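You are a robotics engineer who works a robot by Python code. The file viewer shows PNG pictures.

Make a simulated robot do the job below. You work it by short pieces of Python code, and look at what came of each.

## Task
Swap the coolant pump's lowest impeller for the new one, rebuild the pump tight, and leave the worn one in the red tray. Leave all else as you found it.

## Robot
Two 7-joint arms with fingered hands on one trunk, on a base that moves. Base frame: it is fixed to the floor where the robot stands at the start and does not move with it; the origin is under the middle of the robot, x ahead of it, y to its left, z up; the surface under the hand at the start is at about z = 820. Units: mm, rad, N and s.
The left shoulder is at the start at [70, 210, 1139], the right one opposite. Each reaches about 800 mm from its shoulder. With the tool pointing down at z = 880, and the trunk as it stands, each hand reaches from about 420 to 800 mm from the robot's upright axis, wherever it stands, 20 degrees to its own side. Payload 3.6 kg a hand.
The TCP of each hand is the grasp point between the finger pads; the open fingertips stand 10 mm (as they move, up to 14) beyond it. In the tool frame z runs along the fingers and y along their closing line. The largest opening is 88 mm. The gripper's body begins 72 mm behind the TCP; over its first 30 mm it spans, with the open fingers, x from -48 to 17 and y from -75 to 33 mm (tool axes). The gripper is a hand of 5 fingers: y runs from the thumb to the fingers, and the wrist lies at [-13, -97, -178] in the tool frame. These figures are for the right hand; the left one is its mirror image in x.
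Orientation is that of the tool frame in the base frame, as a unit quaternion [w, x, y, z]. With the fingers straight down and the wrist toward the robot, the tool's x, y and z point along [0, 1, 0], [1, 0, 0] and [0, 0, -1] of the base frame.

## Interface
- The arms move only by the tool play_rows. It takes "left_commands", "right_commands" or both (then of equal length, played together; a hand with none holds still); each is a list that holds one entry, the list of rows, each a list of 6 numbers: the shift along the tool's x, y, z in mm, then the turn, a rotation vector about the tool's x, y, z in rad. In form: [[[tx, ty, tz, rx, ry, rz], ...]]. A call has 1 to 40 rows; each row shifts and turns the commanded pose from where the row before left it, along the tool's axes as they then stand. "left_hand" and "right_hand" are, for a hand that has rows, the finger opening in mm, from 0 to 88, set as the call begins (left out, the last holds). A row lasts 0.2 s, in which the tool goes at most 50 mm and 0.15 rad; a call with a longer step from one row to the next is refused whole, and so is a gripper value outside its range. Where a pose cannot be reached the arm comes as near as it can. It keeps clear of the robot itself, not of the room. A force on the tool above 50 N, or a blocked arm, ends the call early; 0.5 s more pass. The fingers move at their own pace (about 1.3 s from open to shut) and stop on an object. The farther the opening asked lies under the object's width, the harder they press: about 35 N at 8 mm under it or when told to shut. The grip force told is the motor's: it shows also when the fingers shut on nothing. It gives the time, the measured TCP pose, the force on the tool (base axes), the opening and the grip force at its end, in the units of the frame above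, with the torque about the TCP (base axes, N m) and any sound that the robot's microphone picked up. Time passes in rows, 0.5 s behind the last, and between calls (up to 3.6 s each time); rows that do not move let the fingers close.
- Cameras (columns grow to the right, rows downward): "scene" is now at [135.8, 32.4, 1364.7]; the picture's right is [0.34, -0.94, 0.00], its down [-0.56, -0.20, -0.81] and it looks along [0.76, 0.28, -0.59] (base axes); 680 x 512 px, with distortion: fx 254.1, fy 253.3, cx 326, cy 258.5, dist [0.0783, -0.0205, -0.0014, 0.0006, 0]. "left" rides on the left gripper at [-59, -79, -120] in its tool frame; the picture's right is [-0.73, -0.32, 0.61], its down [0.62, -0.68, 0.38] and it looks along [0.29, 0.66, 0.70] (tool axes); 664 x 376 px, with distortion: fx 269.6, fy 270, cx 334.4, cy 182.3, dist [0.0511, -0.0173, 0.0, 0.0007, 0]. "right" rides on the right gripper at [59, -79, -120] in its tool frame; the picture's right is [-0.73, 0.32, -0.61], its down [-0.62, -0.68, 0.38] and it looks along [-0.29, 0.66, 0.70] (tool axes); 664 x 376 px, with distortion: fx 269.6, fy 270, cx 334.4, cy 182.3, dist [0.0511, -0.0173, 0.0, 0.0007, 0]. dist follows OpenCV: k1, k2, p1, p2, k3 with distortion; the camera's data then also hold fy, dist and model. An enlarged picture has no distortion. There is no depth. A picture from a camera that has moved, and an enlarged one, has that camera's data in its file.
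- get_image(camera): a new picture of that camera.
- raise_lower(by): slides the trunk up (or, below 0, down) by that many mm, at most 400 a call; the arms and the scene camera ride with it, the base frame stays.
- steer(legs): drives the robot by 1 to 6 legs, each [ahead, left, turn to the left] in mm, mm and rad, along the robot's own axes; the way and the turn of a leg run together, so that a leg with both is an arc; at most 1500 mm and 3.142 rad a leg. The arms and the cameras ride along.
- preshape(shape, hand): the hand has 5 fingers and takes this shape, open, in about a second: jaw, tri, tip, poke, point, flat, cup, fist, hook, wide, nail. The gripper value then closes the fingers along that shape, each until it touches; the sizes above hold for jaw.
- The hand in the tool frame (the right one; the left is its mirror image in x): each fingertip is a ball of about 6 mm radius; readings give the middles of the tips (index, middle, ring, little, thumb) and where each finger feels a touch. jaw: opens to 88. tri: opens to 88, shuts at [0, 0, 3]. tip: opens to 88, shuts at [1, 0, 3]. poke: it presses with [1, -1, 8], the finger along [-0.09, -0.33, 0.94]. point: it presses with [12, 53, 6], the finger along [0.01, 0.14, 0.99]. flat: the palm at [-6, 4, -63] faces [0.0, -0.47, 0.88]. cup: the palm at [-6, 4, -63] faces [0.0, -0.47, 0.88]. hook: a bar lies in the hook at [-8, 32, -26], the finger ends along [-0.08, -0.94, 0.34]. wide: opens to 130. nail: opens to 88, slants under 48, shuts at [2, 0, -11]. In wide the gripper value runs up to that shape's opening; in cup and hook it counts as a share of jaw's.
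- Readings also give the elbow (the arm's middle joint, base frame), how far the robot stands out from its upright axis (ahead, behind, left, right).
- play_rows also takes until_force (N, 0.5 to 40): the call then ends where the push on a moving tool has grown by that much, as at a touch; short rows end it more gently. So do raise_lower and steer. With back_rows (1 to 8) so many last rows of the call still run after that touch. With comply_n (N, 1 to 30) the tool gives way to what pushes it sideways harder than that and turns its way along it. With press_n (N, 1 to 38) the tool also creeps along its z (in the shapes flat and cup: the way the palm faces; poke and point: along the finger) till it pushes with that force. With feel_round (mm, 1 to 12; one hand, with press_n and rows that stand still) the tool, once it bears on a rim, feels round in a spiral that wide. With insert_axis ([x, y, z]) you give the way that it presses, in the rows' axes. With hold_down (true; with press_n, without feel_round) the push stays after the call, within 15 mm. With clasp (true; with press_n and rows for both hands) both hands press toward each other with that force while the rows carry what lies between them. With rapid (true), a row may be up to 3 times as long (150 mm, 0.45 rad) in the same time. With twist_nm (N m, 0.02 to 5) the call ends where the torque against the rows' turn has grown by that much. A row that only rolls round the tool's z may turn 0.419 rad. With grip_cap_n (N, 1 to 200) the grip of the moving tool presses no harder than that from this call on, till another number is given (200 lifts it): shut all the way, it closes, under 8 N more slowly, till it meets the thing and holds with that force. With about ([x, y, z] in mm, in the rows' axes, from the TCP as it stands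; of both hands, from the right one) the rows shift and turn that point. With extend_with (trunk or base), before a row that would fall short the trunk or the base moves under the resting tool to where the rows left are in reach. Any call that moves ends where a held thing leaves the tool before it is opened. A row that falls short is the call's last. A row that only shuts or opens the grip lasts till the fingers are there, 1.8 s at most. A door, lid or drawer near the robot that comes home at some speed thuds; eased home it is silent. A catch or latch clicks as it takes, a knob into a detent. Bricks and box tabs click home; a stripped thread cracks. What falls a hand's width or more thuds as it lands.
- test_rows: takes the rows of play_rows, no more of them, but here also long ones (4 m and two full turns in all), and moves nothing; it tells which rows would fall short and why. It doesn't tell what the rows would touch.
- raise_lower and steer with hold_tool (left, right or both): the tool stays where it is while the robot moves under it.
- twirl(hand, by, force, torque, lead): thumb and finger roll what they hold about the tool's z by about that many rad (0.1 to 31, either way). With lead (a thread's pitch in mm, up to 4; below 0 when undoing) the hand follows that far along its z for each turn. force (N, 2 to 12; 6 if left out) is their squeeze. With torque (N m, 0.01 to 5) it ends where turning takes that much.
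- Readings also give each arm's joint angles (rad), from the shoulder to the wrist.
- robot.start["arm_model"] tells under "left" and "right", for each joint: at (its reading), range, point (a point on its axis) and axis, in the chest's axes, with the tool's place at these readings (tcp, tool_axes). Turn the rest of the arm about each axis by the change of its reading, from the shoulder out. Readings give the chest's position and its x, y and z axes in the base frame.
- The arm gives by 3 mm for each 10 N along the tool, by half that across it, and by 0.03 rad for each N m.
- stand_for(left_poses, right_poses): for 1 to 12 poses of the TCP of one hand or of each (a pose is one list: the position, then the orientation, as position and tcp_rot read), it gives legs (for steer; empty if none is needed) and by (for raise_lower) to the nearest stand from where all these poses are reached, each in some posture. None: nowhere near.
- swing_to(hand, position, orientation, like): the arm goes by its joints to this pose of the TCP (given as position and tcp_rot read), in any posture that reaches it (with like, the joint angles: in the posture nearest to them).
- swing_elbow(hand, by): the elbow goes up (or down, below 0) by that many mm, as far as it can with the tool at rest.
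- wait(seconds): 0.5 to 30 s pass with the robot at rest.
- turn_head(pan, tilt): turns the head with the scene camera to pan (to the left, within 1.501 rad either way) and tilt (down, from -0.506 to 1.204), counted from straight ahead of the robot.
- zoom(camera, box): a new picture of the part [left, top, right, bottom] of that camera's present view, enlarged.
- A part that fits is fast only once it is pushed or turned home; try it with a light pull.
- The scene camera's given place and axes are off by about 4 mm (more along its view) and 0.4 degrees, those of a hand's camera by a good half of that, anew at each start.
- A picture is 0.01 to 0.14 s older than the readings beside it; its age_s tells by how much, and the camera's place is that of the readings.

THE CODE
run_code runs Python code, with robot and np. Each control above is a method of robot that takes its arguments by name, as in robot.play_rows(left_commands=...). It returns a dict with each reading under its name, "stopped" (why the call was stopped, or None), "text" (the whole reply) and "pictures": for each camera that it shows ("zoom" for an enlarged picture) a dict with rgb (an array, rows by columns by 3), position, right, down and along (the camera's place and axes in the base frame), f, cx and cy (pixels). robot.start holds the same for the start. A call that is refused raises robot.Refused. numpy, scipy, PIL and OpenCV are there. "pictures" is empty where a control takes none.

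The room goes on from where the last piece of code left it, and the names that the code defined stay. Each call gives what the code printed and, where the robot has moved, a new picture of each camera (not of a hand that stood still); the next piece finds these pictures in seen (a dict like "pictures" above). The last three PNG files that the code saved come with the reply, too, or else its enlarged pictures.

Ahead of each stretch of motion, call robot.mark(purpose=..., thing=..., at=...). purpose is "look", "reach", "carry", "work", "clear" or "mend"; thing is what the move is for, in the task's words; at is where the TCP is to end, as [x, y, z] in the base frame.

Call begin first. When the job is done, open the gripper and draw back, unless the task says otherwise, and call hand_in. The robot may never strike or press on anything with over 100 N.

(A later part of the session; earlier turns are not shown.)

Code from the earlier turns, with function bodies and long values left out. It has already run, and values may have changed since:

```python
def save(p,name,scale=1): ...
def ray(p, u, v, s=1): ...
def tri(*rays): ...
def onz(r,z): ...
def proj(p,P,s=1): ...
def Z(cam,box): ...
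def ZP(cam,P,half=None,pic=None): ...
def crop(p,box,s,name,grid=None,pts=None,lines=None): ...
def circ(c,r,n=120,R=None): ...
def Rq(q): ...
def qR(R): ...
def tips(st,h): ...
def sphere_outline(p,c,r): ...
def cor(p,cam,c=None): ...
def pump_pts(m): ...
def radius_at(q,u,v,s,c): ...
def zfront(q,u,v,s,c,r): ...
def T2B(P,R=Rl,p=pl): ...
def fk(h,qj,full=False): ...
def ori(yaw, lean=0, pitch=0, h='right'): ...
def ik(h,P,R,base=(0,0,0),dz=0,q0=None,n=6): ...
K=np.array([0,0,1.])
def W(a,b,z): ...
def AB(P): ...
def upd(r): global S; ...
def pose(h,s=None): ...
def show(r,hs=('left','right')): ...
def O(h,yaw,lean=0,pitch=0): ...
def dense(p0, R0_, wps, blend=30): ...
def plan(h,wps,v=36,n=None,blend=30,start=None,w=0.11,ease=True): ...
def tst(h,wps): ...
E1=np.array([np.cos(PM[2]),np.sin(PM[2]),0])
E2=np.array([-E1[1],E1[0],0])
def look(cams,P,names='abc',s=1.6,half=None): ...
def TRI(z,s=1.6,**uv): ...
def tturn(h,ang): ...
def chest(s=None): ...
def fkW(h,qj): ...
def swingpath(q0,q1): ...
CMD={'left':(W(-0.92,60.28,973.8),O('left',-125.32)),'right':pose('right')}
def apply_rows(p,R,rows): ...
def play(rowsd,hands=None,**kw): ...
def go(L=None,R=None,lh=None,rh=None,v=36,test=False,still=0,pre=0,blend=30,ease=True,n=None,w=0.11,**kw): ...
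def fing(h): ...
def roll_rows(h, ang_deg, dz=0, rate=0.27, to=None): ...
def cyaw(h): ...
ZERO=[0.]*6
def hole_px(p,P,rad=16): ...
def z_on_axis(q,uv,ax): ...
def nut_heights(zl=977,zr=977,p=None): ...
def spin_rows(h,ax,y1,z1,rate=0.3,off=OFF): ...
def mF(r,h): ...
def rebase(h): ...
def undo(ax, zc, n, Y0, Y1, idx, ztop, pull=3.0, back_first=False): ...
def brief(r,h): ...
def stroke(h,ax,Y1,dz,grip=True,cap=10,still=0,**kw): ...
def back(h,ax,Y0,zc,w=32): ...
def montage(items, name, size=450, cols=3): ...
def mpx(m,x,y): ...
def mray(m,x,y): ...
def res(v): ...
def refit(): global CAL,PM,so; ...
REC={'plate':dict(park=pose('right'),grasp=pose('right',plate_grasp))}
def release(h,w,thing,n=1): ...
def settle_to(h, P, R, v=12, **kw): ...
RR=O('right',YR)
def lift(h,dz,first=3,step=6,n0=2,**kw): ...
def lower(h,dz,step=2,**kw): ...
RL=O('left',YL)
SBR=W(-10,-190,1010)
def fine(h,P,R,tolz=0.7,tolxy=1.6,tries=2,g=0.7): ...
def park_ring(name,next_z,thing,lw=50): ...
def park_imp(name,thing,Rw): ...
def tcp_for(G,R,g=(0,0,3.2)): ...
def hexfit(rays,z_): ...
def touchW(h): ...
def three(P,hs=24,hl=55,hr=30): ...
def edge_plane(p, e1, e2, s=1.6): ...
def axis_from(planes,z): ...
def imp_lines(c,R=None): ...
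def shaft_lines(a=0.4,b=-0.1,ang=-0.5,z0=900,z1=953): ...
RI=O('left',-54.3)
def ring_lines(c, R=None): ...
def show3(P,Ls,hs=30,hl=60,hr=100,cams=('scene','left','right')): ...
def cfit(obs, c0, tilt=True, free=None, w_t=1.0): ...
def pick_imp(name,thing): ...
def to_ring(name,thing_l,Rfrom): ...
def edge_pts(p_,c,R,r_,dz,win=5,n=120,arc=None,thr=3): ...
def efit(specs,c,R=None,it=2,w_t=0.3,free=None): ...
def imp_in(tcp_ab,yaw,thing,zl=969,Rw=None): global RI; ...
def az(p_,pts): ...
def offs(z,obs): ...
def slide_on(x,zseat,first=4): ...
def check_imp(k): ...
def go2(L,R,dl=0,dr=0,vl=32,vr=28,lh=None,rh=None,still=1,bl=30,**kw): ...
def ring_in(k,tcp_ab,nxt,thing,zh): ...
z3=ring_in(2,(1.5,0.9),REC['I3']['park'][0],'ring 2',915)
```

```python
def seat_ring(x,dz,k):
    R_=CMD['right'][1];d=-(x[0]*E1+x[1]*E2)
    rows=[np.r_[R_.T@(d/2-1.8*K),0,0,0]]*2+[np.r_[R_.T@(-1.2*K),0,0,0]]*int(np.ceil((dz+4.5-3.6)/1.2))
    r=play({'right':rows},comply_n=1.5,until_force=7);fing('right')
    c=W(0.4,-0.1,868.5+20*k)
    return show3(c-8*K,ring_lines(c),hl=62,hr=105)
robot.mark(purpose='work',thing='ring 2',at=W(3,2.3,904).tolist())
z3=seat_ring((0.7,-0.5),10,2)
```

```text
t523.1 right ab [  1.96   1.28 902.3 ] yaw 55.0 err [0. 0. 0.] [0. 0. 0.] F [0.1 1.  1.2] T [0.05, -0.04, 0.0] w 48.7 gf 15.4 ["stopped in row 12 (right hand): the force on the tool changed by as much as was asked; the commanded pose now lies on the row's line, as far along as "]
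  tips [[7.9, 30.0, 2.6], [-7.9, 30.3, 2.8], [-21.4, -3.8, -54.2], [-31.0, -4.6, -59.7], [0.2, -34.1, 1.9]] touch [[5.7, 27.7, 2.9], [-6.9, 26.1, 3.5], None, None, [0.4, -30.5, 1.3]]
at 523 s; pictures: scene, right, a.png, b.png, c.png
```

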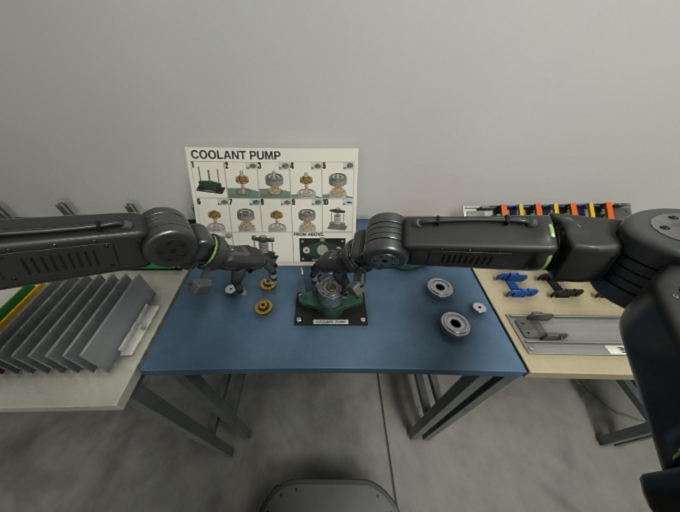

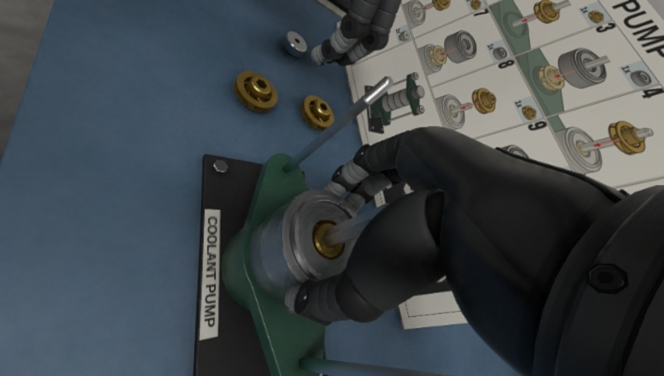

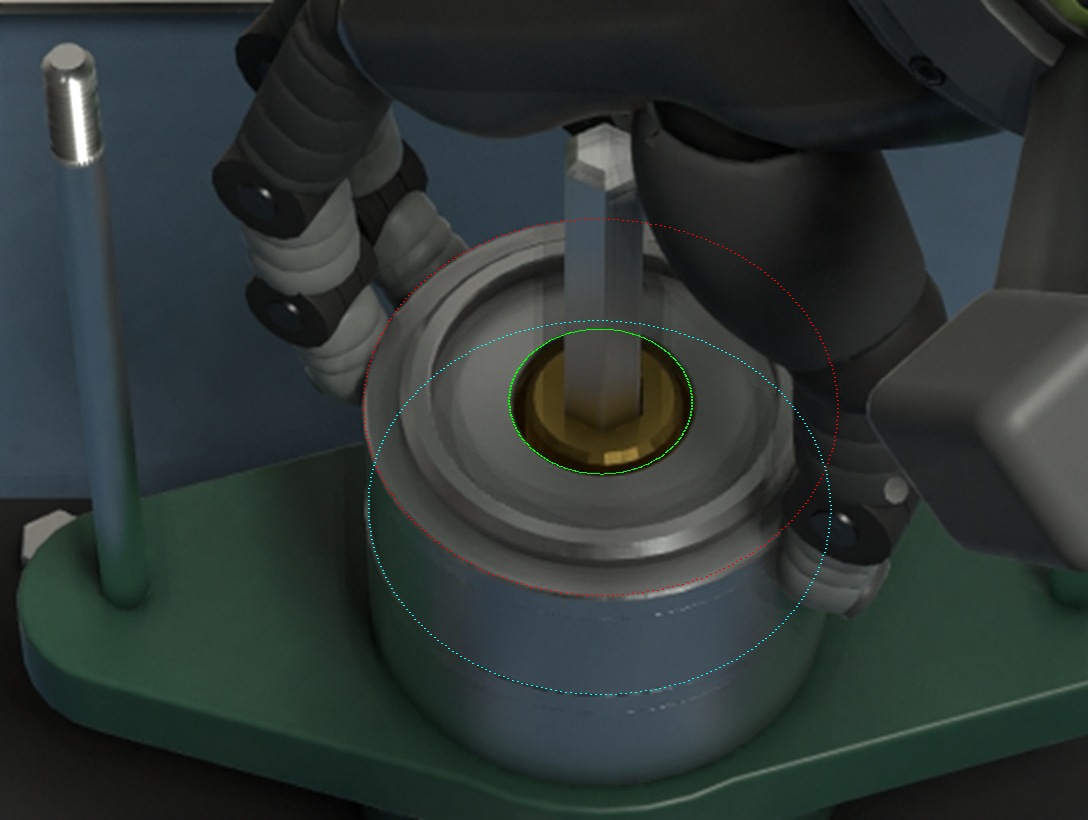

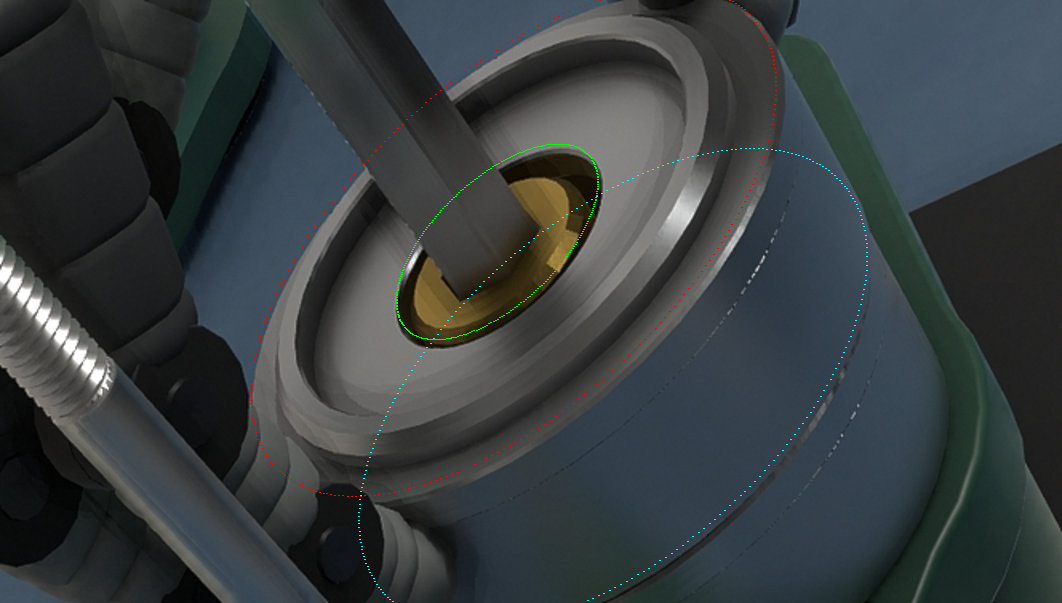

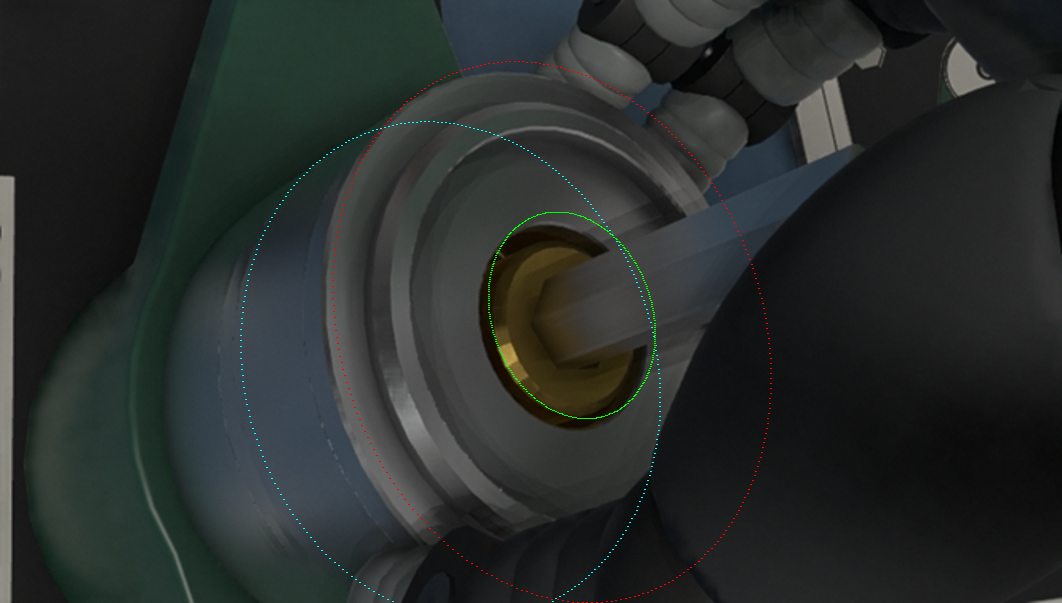

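```python
def fetch(ring,imp,thing_r,thing_i,prev):
    release('right',68,prev)
    P=REC[ring]['park'][0];p0=CMD['right'][0];Rf=CMD['right'][1];Pn=REC[imp]['park'][0]*np.array([1,1,0])+0.7*E2+0.5*E1
    robot.mark(purpose='reach',thing=thing_r,at=P.tolist())
    a,b,_=AB(P)
    Rw=[(p0*np.array([1,1,0])+1003*K,Rf,16),(W(a*0.6,max(b*0.8,-170),995),RR,50),(P+70*K,RR,30),(P+18*K,RR,5),(P,RR)]
    Lw=[(Pn+860*K,RL,5),(Pn+834.5*K,RL)]
    go(Lw,Rw,v=33,rh=69,still=1)
    z={'left':ZP('left',Pn+835*K,half=90),'right':ZP('right',P,half=130),'scene':ZP('scene',W(0.4,0,915),half=36)}
    for c,n in zip(z,'abc'): save(z[c],n+'.png',1.6)
    print('left off',AB(pose('left')[0])-AB(Pn),'right off',AB(pose('right')[0])-AB(P))
    return z
z3=fetch('R3','I3','ring 3','impeller 3','ring 2')
```

```text
t524.7 right ab [  1.95   1.89 902.3 ] yaw 54.8 err [-0.01  0.61  0.  ] [ 0.2 -0.1 -0.2] F [-0.1  0.1  0.2] T [0.0, -0.03, -0.01] w 67.3 gf 0.0 
t529.0 left ab [ -0.55 156.14 835.9 ] yaw -55.0 err [-0.56 -3.12  1.4 ] [-0.1 -0.6 -0. ] F [ 0.4 -0.8  0.6] T [0.0, -0.02, -0.01] w 47.4 gf 0.1 
t529.0 right ab [ -47.76 -270.76  835.5 ] yaw 54.9 err [-0.35  0.36 -2.3 ] [ 0.2 -0.1 -0.1] F [ 0.4 -0.8  0.8] T [-0.01, 0.0, 0.03] w 67.3 gf 0.1 
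left off [ -0.56  -3.12 835.9 ] right off [-0.35  0.36 -2.3 ]
at 529 s; pictures: scene, right, left, a.png, b.png, c.png
```

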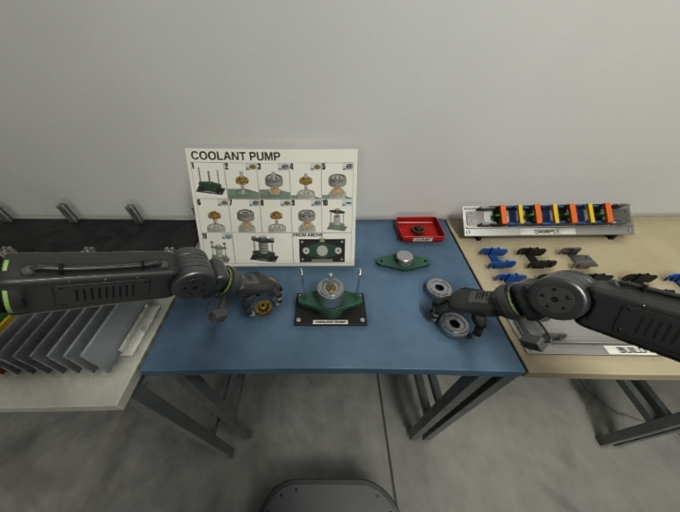

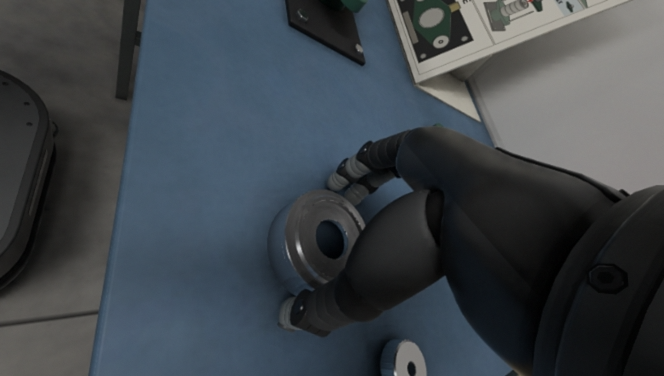

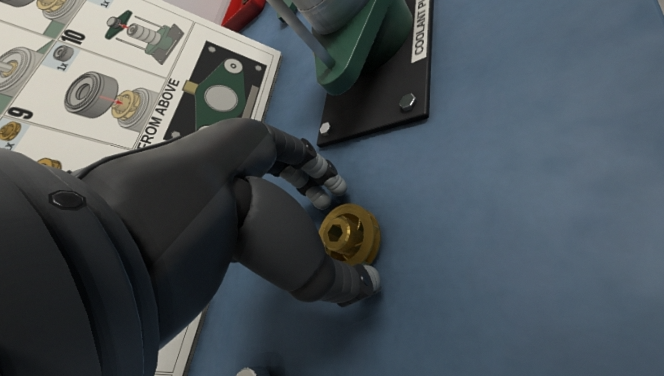

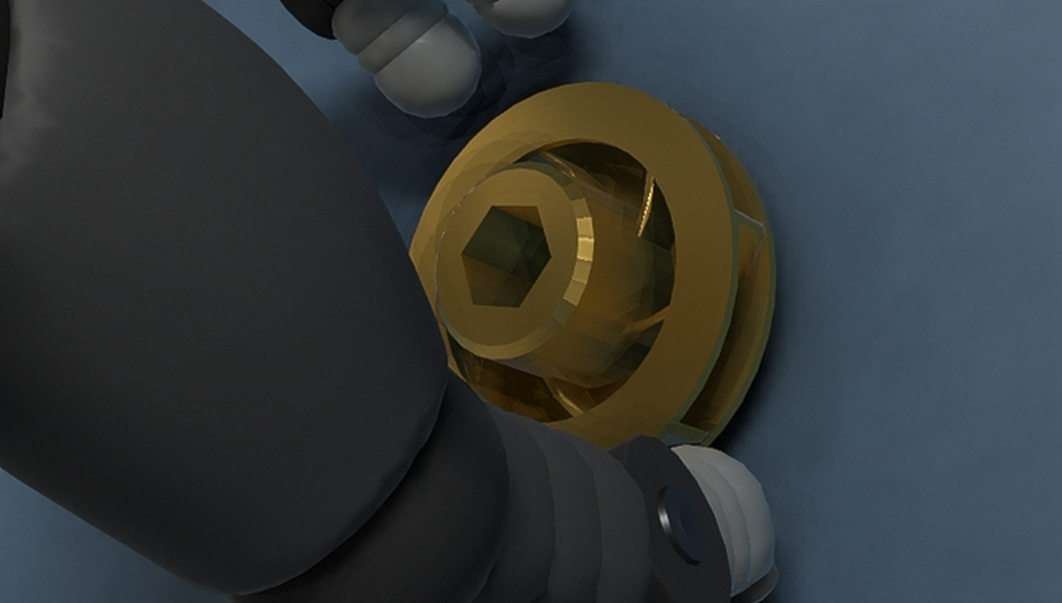

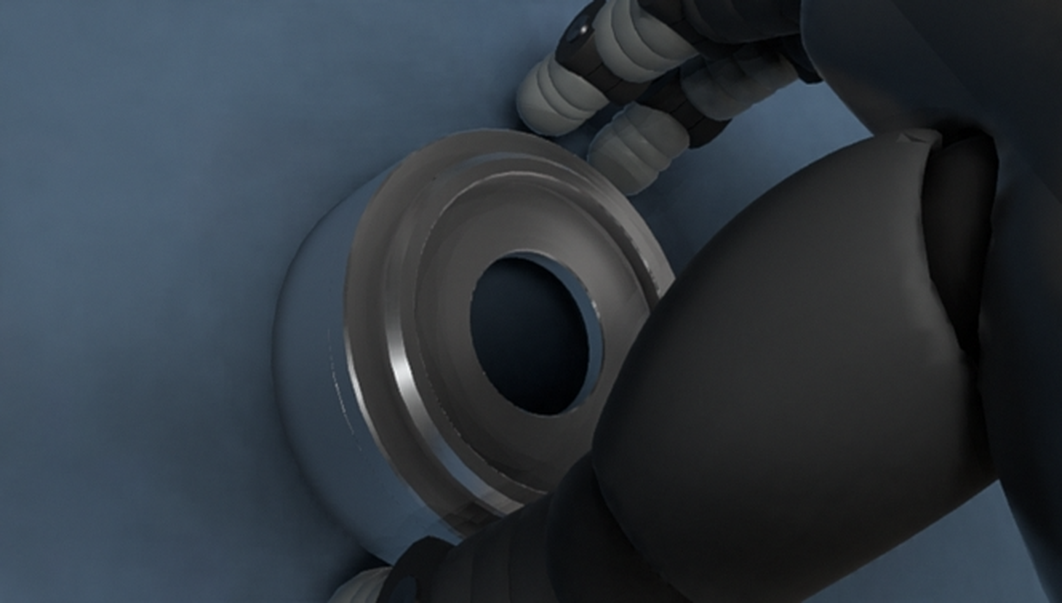

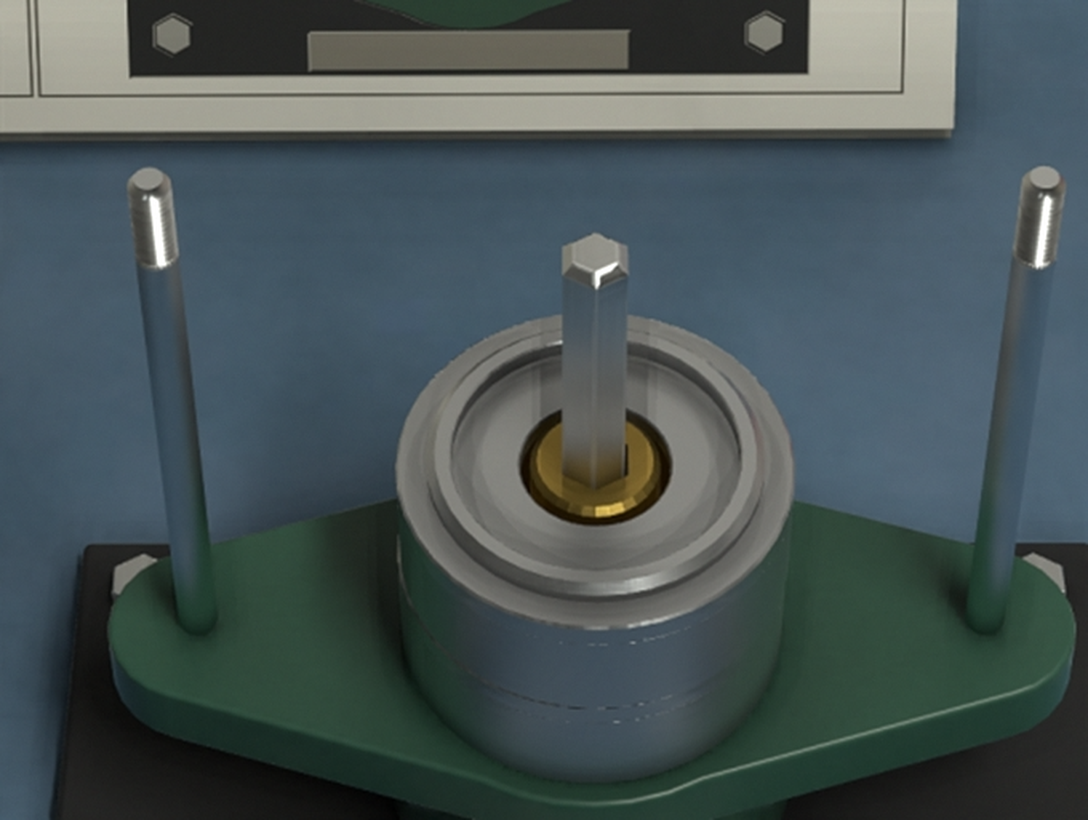

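```python
def grip_both(imp,ring,corners,z,thing):
    hx=hexfit([ray(cor(z['left'],'left'),*u,1.6) for u in corners],842.3);print(hx)
    e=W(hx[0][0],hx[0][1],0)-pose('left')[0];e[2]=0;print('corr',e@E1,e@E2)
    robot.mark(purpose='reach',thing=thing,at=W(hx[0][0],hx[0][1],830.5).tolist())
    R_=CMD['left'][1]
    play({'left':[np.r_[R_.T@(0.4*e-1.3*K),0,0,0]]*2+[np.r_[R_.T@(-1.5*K),0,0,0]]*5},until_force=1.5)
    CMD['left']=(pose('left')[0],RL)
    play({'left':[ZERO]*2},{'left':0},grip_cap_n=16) if ring is None else play({'left':[ZERO]*2,'right':[ZERO]*2},{'left':0,'right':0},grip_cap_n=16)
    fing('left');fing('right');REC[imp]['pick']=pose('left');rebase('left')
    if ring: REC[ring]['pick']=pose('right');rebase('right')
    zh=Z('left',[280,170,400,290]);save(zh,'a.png',1.6);return zh
zh_=grip_both('I3','R3',[(492,206),(537,206),(551,257),(520,308),(474,305),(461,254)],z3,'impeller 3')
```

```text
(array([ -1.17, 158.79, 842.3 ]), np.float64(-1.701721670913896), np.float64(5.451622063724906))
corr -0.6222625899762232 2.651831137639264
t530.7 left ab [ -0.25 160.14 829.6 ] yaw -55.0 err [0. 0. 0.] [0. 0. 0.] F [-0.2  0.   1.6] T [-0.02, 0.02, -0.03] w 47.4 gf 0.0 ["stopped in row 6 (left hand): the force on the tool changed by as much as was asked; the commanded pose now lies on the row's line, as far along as th"]
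t533.2 left ab [ -1.53 159.02 829.6 ] yaw -55.0 err [-1.28 -1.12  0.  ] [-0.1 -0.6 -0. ] F [-0.2  0.3  1.5] T [0.03, 0.01, 0.0] w 32.3 gf 11.0 
t533.2 right ab [ -47.77 -270.86  835.7 ] yaw 54.9 err [-0.37  0.26 -2.1 ] [ 0.2 -0.1 -0.1] F [-0.2 -0.2  0.2] T [0.01, -0.02, 0.01] w 50.4 gf 16.4 
  tips [[-7.3, 19.9, 2.2], [7.8, 21.9, 2.8], [20.8, -5.1, -55.5], [30.6, -5.0, -59.1], [0.2, -24.6, 2.0]] touch [[-5.7, 15.9, 2.2], [6.7, 17.9, 2.5], None, None, [0.1, -21.9, 3.4]]
  tips [[7.8, 29.6, 3.5], [-6.9, 31.8, 3.0], [-20.3, -5.0, -54.5], [-31.0, -5.7, -58.3], [0.3, -32.5, 3.2]] touch [[5.7, 26.8, 2.5], [-7.0, 28.4, 2.8], None, None, [-0.2, -29.2, 3.2]]
at 533 s; pictures: scene, right, left, a.png
```

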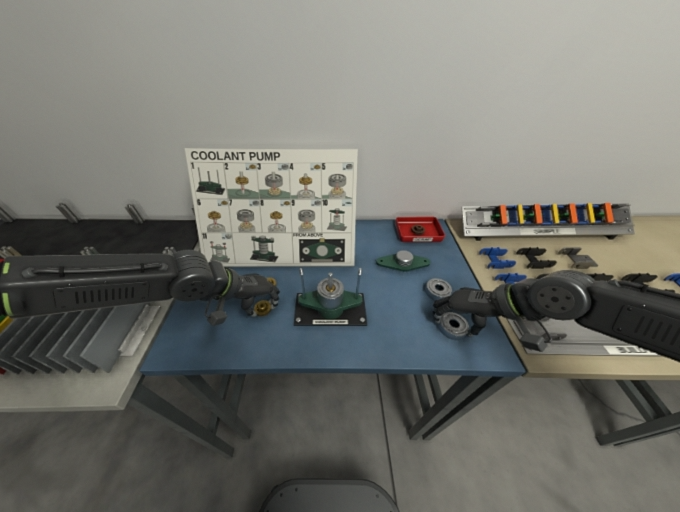

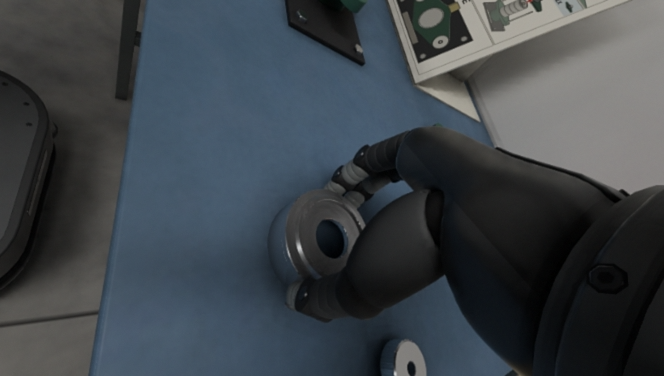

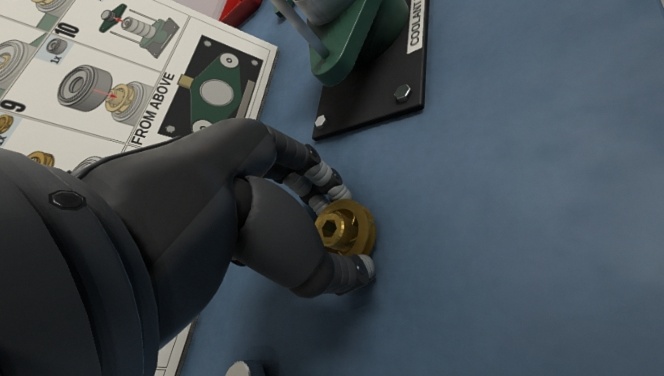

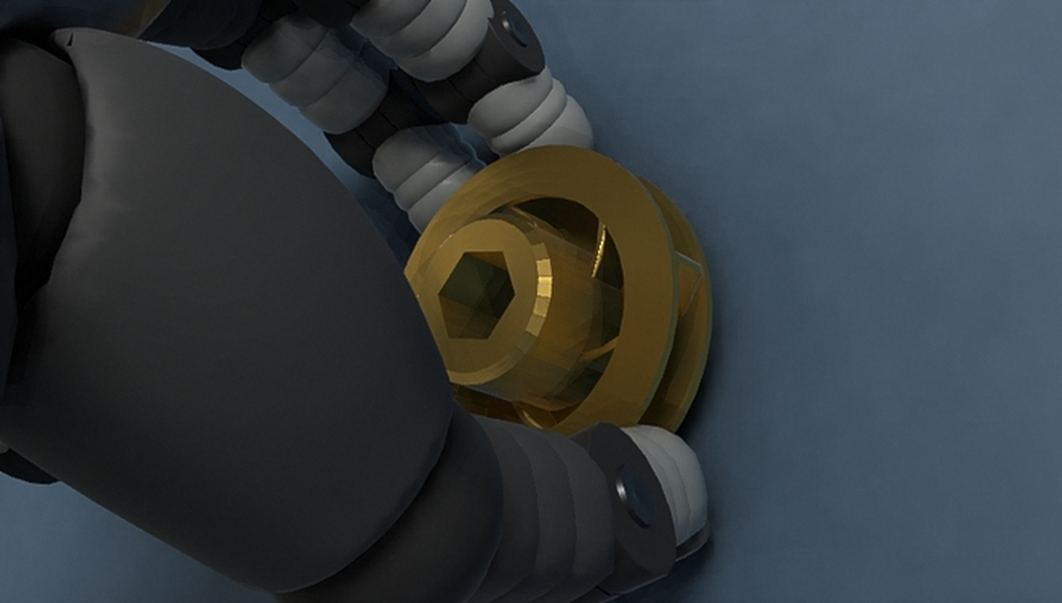

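```python
def imp_in(tcp_ab,yaw,thing,zl=969,Rw=None):
    global RI
    RI=O('left',yaw);a,b=tcp_ab;pl0=CMD['left'][0];a0=AB(pl0)[0]
    robot.mark(purpose='carry',thing=thing,at=W(a,b,zl).tolist())
    Lw=[(pl0+50*K,RL,25),(W(a0*0.7,135,1000),RI,55),(W(a,b,1000),RI,16),(W(a,b,zl),RI)]
    pr_=CMD['right'][0]
    if Rw is None: Rw=[(pr_+60*K,RR,30),(SBR,RR)]
    t=go(Lw,Rw,v=26,test=True)
    if 'fall short' in t['text']: return
    r=go(Lw,Rw,v=26,still=1);fing('left');fing('right')
    z={'scene':ZP('scene',W(0.4,0,964),half=24),'left':ZP('left',W(0.4,0,968),half=70),'right':ZP('right',W(0.4,0,966),half=42)}
    for c,n in zip(z,'abc'): save(z[c],n+'.png',1.6)
    return {c:cor(z[c],c) for c in z}
z3=imp_in((-1,-2.2),-53.8,'impeller 3')
```

```text
14 every row is in reach
left 
t536.8 left ab [ -1.78  -0.79 970.2 ] yaw -53.9 err [-0.78  1.41  1.2 ] [ 0.2 -0.7 -0.1] F [-0.7  0.5 -0.7] T [-0.01, 0.01, 0.0] w 30.9 gf 16.2 
t536.8 right ab [  -8.88 -191.63 1009.9 ] yaw 54.9 err [ 1.12 -1.63 -0.1 ] [ 0.2 -0.1 -0.1] F [-0.3  0.  -1.1] T [0.0, -0.02, 0.01] w 50.4 gf 16.0 
  tips [[-7.2, 18.9, 2.8], [7.0, 20.9, 3.1], [20.5, -3.0, -54.4], [30.6, -5.0, -59.1], [0.2, -24.6, 2.0]] touch [[-6.4, 15.9, 2.7], [6.6, 17.9, 2.5], None, None, [1.4, -20.5, 1.6]]
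  tips [[7.8, 29.6, 3.5], [-6.9, 31.8, 3.0], [-20.3, -5.0, -54.5], [-31.0, -5.7, -58.3], [0.3, -32.5, 3.2]] touch [[6.6, 27.1, 2.5], [-7.0, 28.2, 3.0], None, None, [-0.2, -29.3, 2.9]]
at 537 s; pictures: scene, right, left, a.png, b.png, c.png
```

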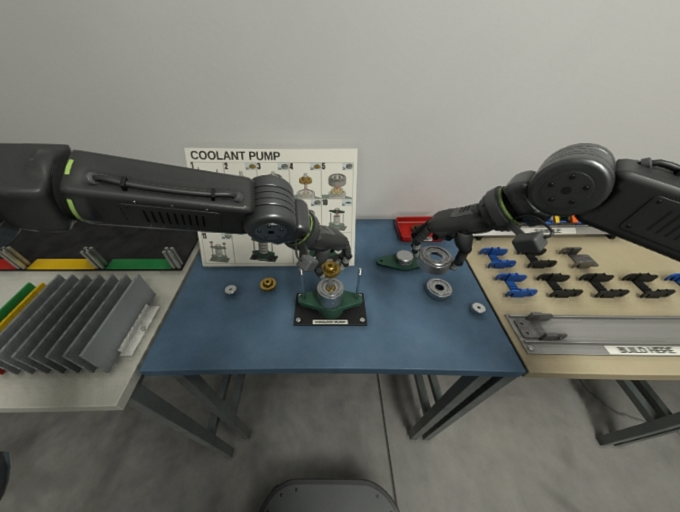

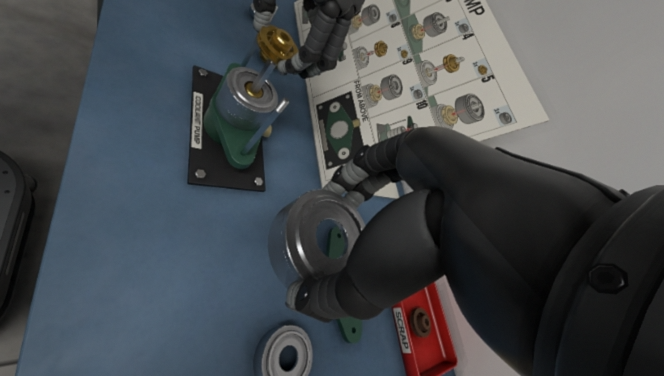

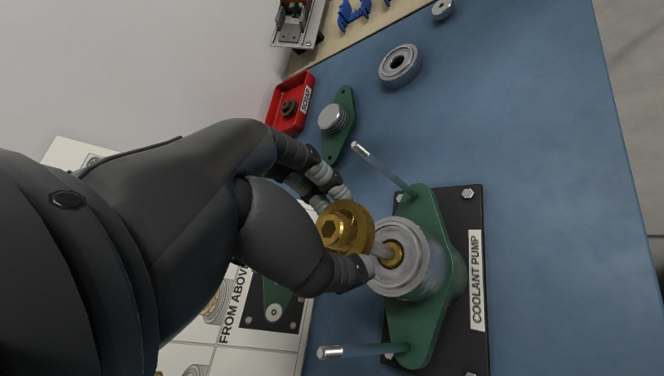

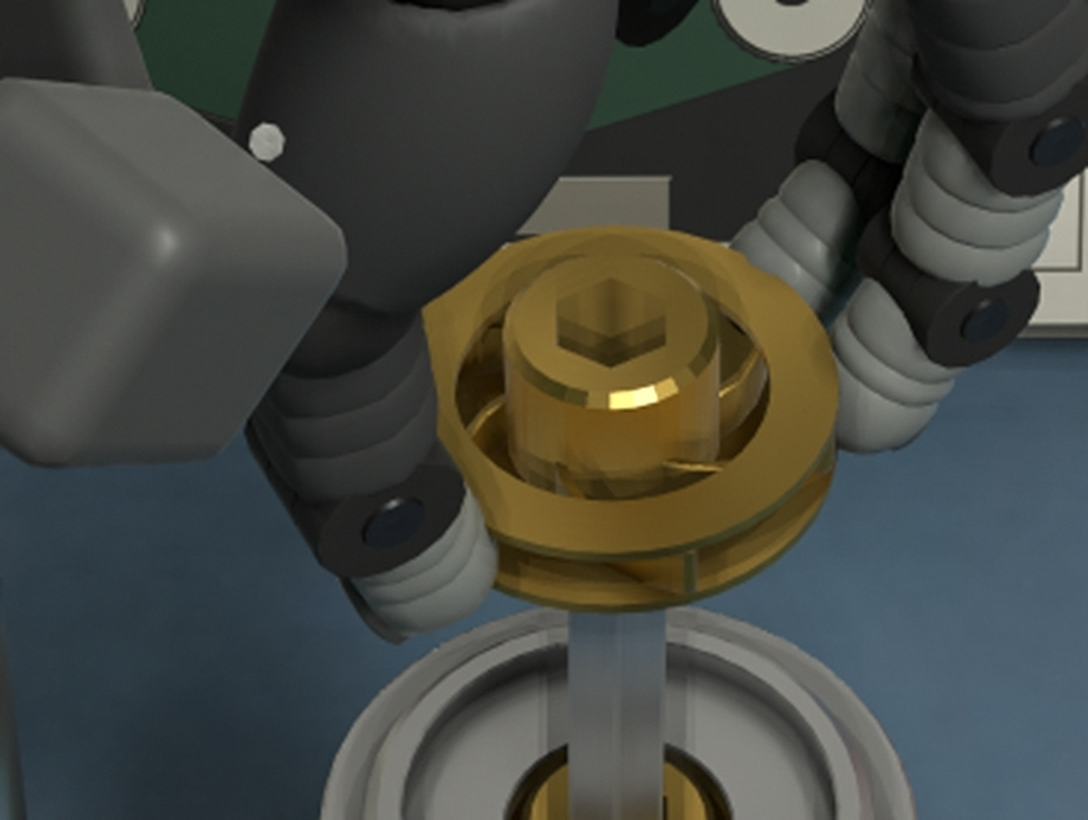

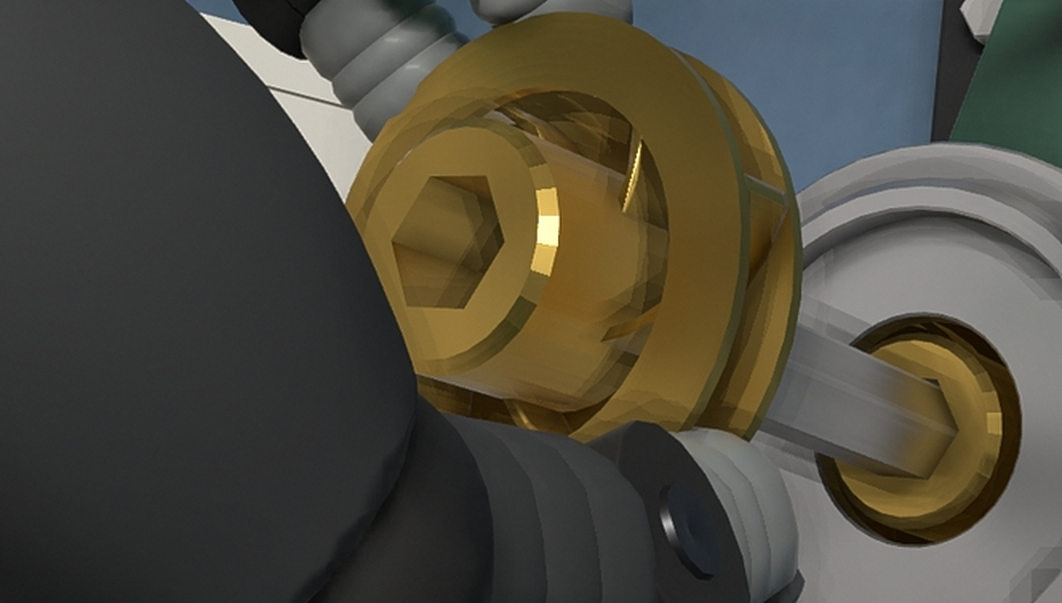

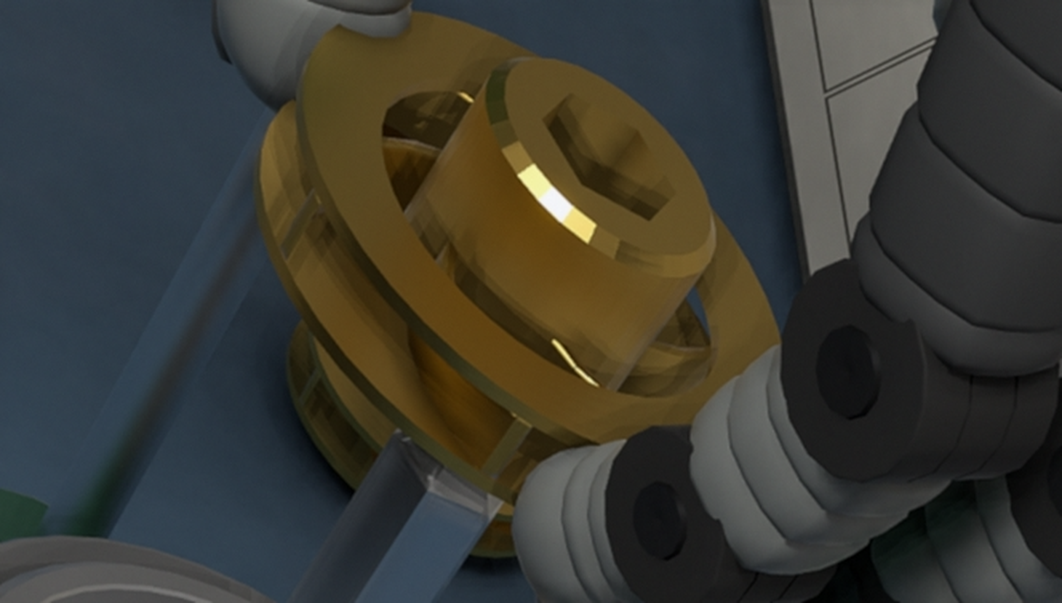

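```python
x=offs(z3,dict(scene=([(505,400),(719,400)],[(569,640),(666,640)]),right=([(447,153),(670,320)],[(357,490),(462,565)]),left=([(430,176),(464,308),(486,175),(407,306)],[(830,340),(800,444)])))
print(hexfit([ray(z3['left'],*u,1.6) for u in [(430,176),(486,175),(504,241),(464,308),(407,306),(391,242)]],982))
print(hexfit([ray(z3['scene'],*u,1.6) for u in [(557,299),(611,277),(665,299),(665,343),(611,367),(557,343)]],982))
if np.linalg.norm(x)<2.5:
    robot.mark(purpose='carry',thing='impeller 3',at=W(-1,-1.5,917).tolist())
    r=slide_on(x,917)
    z3=check_imp(3)
```

```text
lateral [0.66 2.24 0.1 ] offset a,b [-2.13  0.72] res [ 0.02 -0.01 -0.02]
(array([ -1.6 ,   1.08, 982.  ]), np.float64(0.30876272895117013), np.float64(5.435118284516917))
(array([ -1.22,   0.42, 982.  ]), np.float64(-0.22119688273082982), np.float64(5.385365609456573))
t541.9 left ab [  1.35  -2.17 917.9 ] yaw -53.8 err [0. 0. 0.] [0. 0. 0.] F [-0.7  0.2  0.3] T [-0.02, 0.03, 0.0] w 30.9 gf 16.8 ["stopped in row 23 (left hand): the force on the tool changed by as much as was asked; the commanded pose now lies on the row's line, as far along as t"]
  tips [[-7.2, 18.9, 2.8], [7.5, 21.3, 2.9], [20.5, -3.0, -54.4], [30.6, -5.0, -59.1], [0.2, -24.6, 2.0]] touch [[-5.9, 14.8, 3.0], [7.4, 17.4, 3.4], None, None, [-0.3, -21.6, 1.7]]
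at 542 s; pictures: scene, left, a.png, b.png
```

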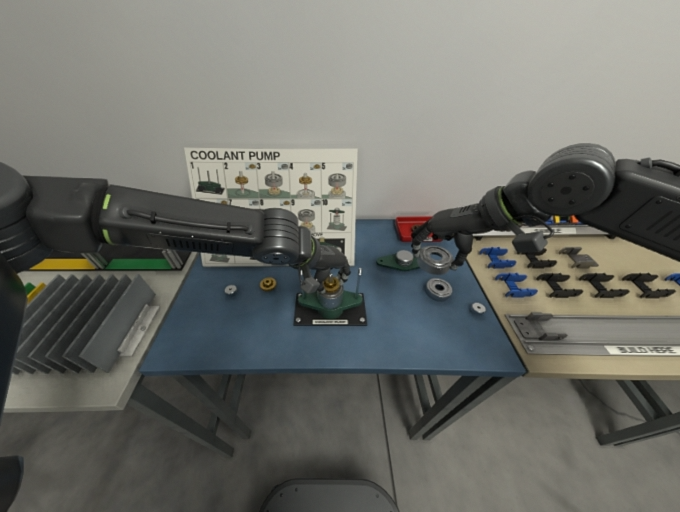

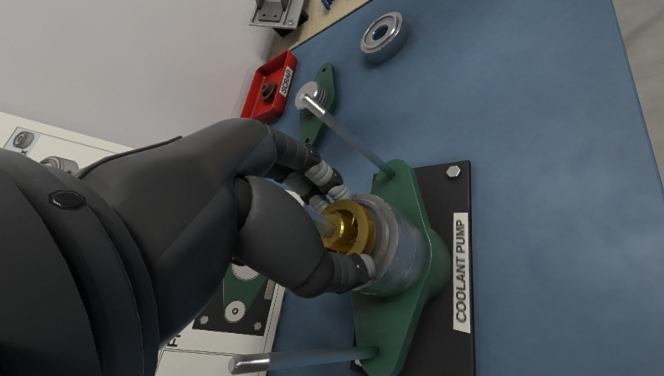

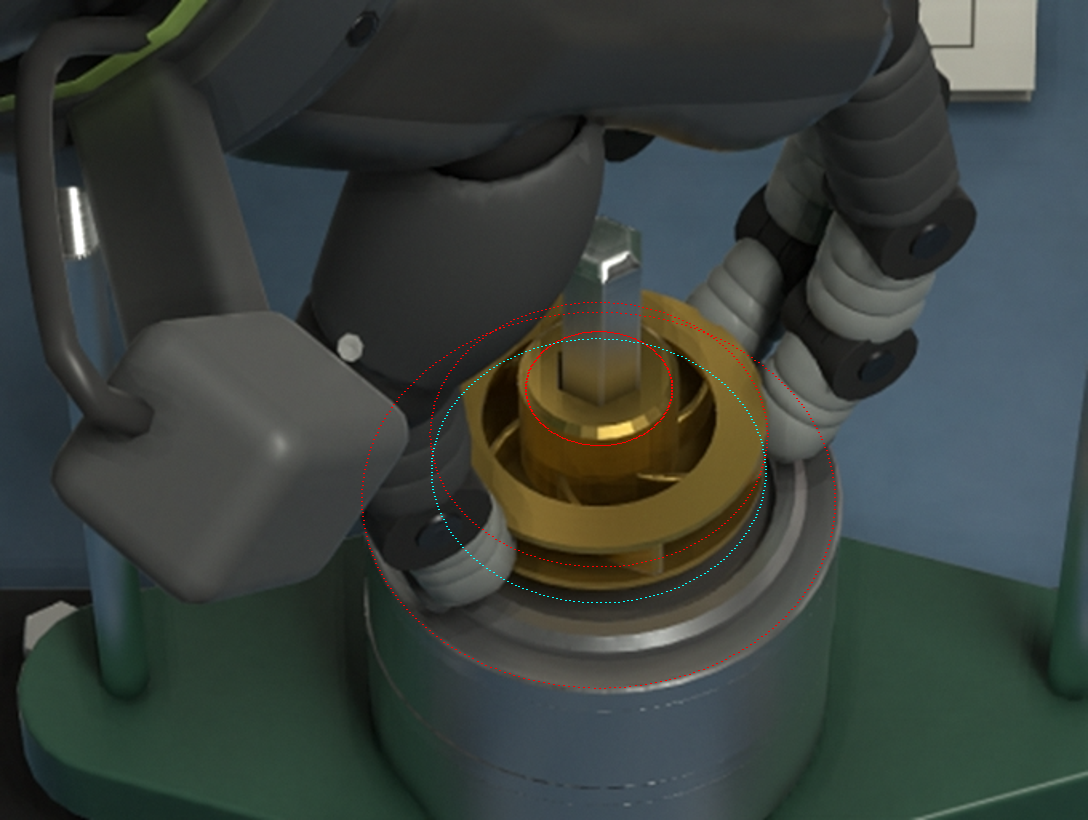

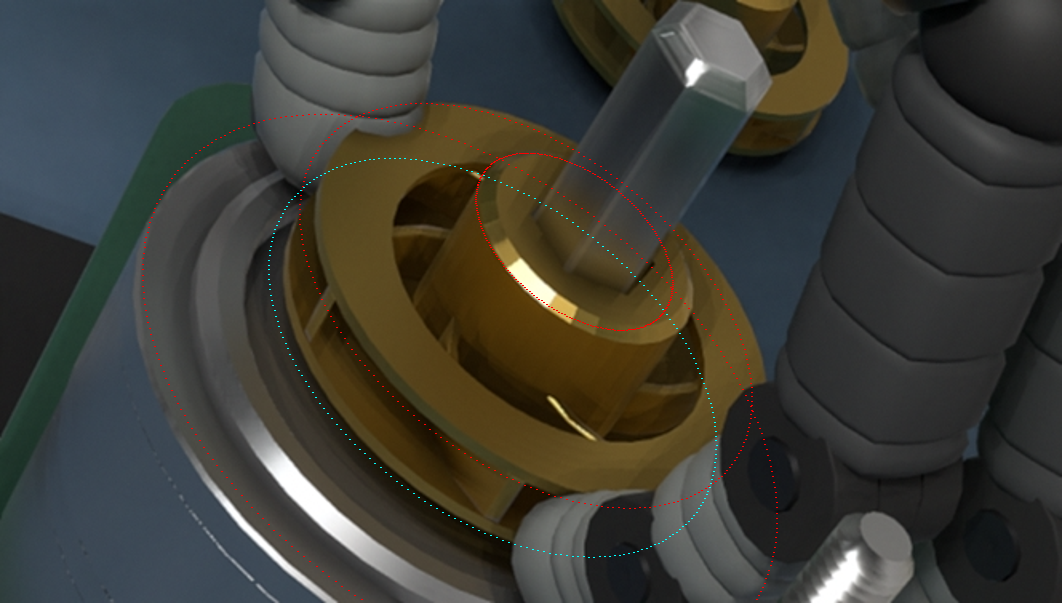

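```python
release('left',48,'impeller 3')
z3=check_imp(3)
```

```text
t543.5 left ab [  1.37  -2.07 918.1 ] yaw -54.1 err [0.01 0.1  0.2 ] [-0.1  0.1 -0.3] F [ 0.2 -0.1 -0.2] T [0.01, 0.03, -0.01] w 47.3 gf 0.1
at 543 s; pictures: scene, left, a.png, b.png
```

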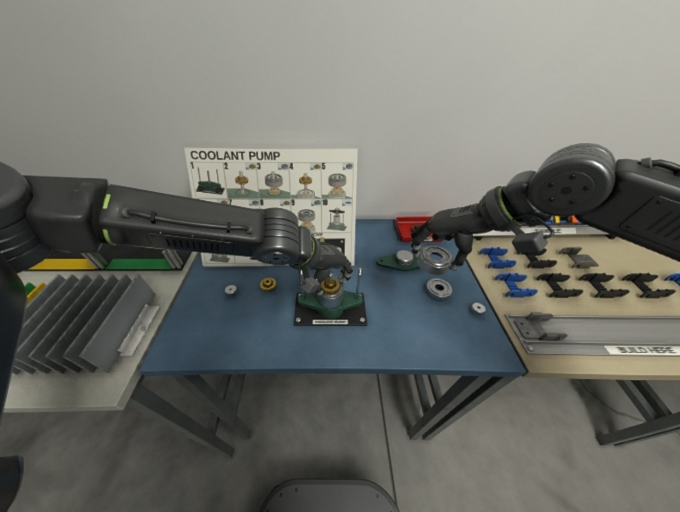

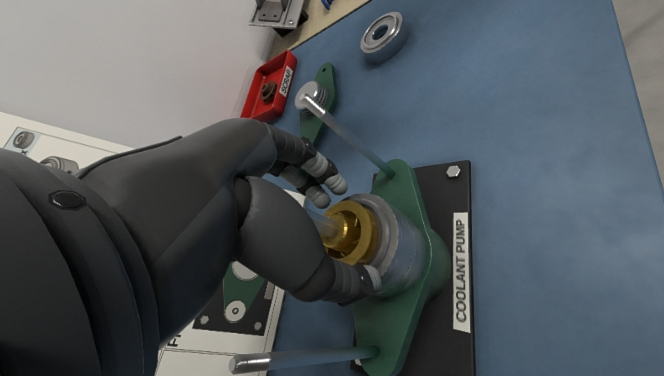

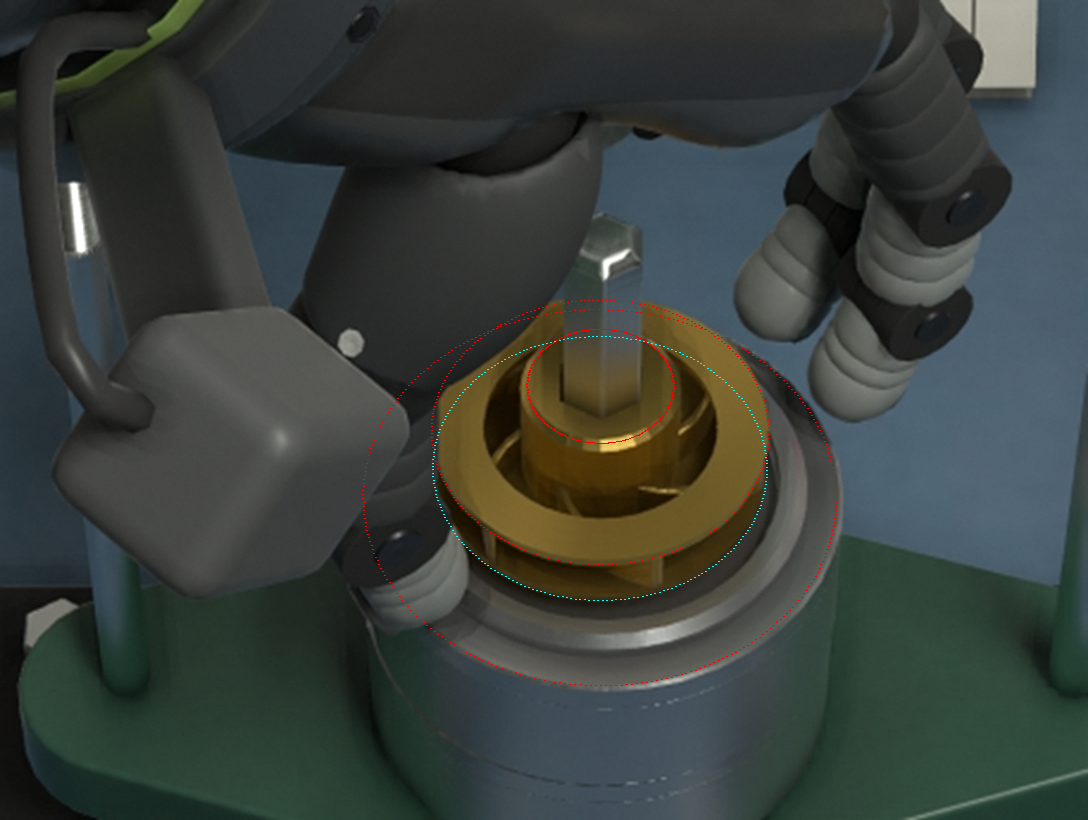

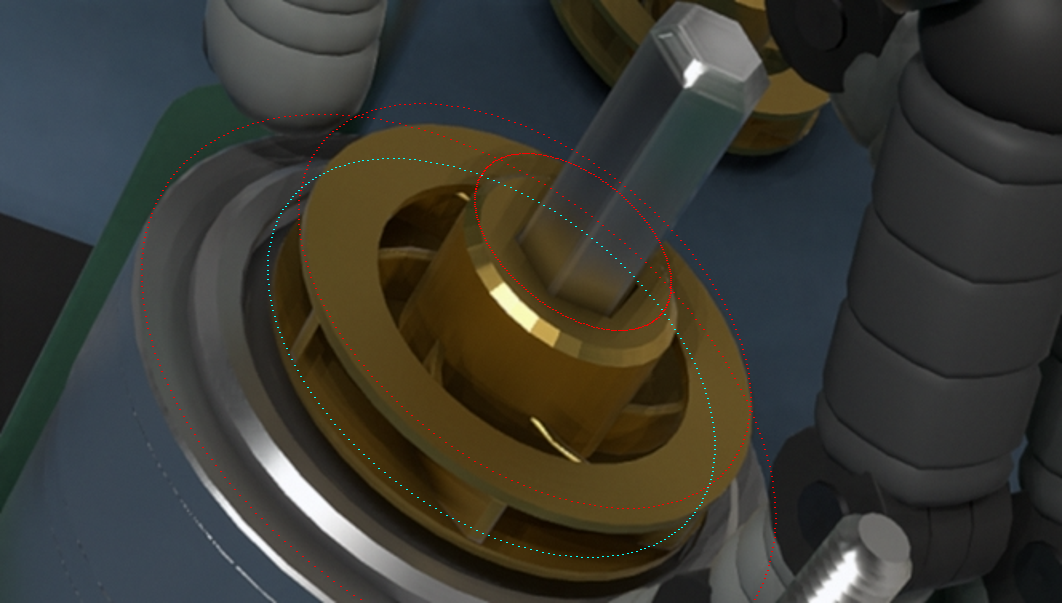

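```python
def ring_in(k,tcp_ab,nxt,thing,zh,zn=917):
    a,b=tcp_ab;Pn=nxt*np.array([1,1,0])
    CMD['left']=(CMD['left'][0],O('left',round(cyaw('left'),1)));Rl=CMD['left'][1]
    robot.mark(purpose='carry',thing=thing,at=W(a,b,zh-10).tolist())
    Lw=[(CMD['left'][0]*np.array([1,1,0])+998*K,Rl,14),(Pn+995*K-25*E2,RL,35),(Pn+zn*K,RL)]
    Rw=[(W(a,b,1004),RR,16),(W(a,b,zh),RR)]
    go2(Lw,Rw,dr=5,vl=34,vr=26);fing('right')
    z={'scene':ZP('scene',W(0.4,0,zh-12),half=30),'left':ZP('left',W(0.4,0,zh-12),half=62),'right':ZP('right',W(0.4,0,zh-8),half=105)}
    for c,n in zip(z,'abc'): save(z[c],n+'.png',1.6)
    return {c:cor(z[c],c) for c in z}
z3=ring_in(3,(0.8,0.6),REC['I4']['park'][0],'ring 3',933,zn=972)
```

```text
18 rows; least gap 173 every row is in reach left 
t548.2 left ab [ 66.79 159.55 972.1 ] yaw -54.9 err [-1.82 -0.03  0.1 ] [-0.1 -0.7  0.1] F [-0.5 -0.2  0.8] T [0.02, 0.01, -0.02] w 47.1 gf 0.1 
t548.2 right ab [  0.89  -0.48 932.3 ] yaw 54.9 err [ 0.09 -1.08 -0.7 ] [ 0.1 -0.1 -0.1] F [ 0.9 -0.3 -1.6] T [-0.02, -0.01, -0.03] w 49.4 gf 16.4 
  tips [[7.0, 29.5, 2.2], [-6.7, 31.7, 2.5], [-20.4, -3.4, -55.0], [-31.3, -5.0, -59.6], [-1.0, -32.0, 3.4]] touch [[6.3, 26.4, 2.5], [-7.5, 28.2, 2.9], None, None, [-1.0, -29.5, 2.7]]
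at 548 s; pictures: scene, right, left, a.png, b.png, c.png
```

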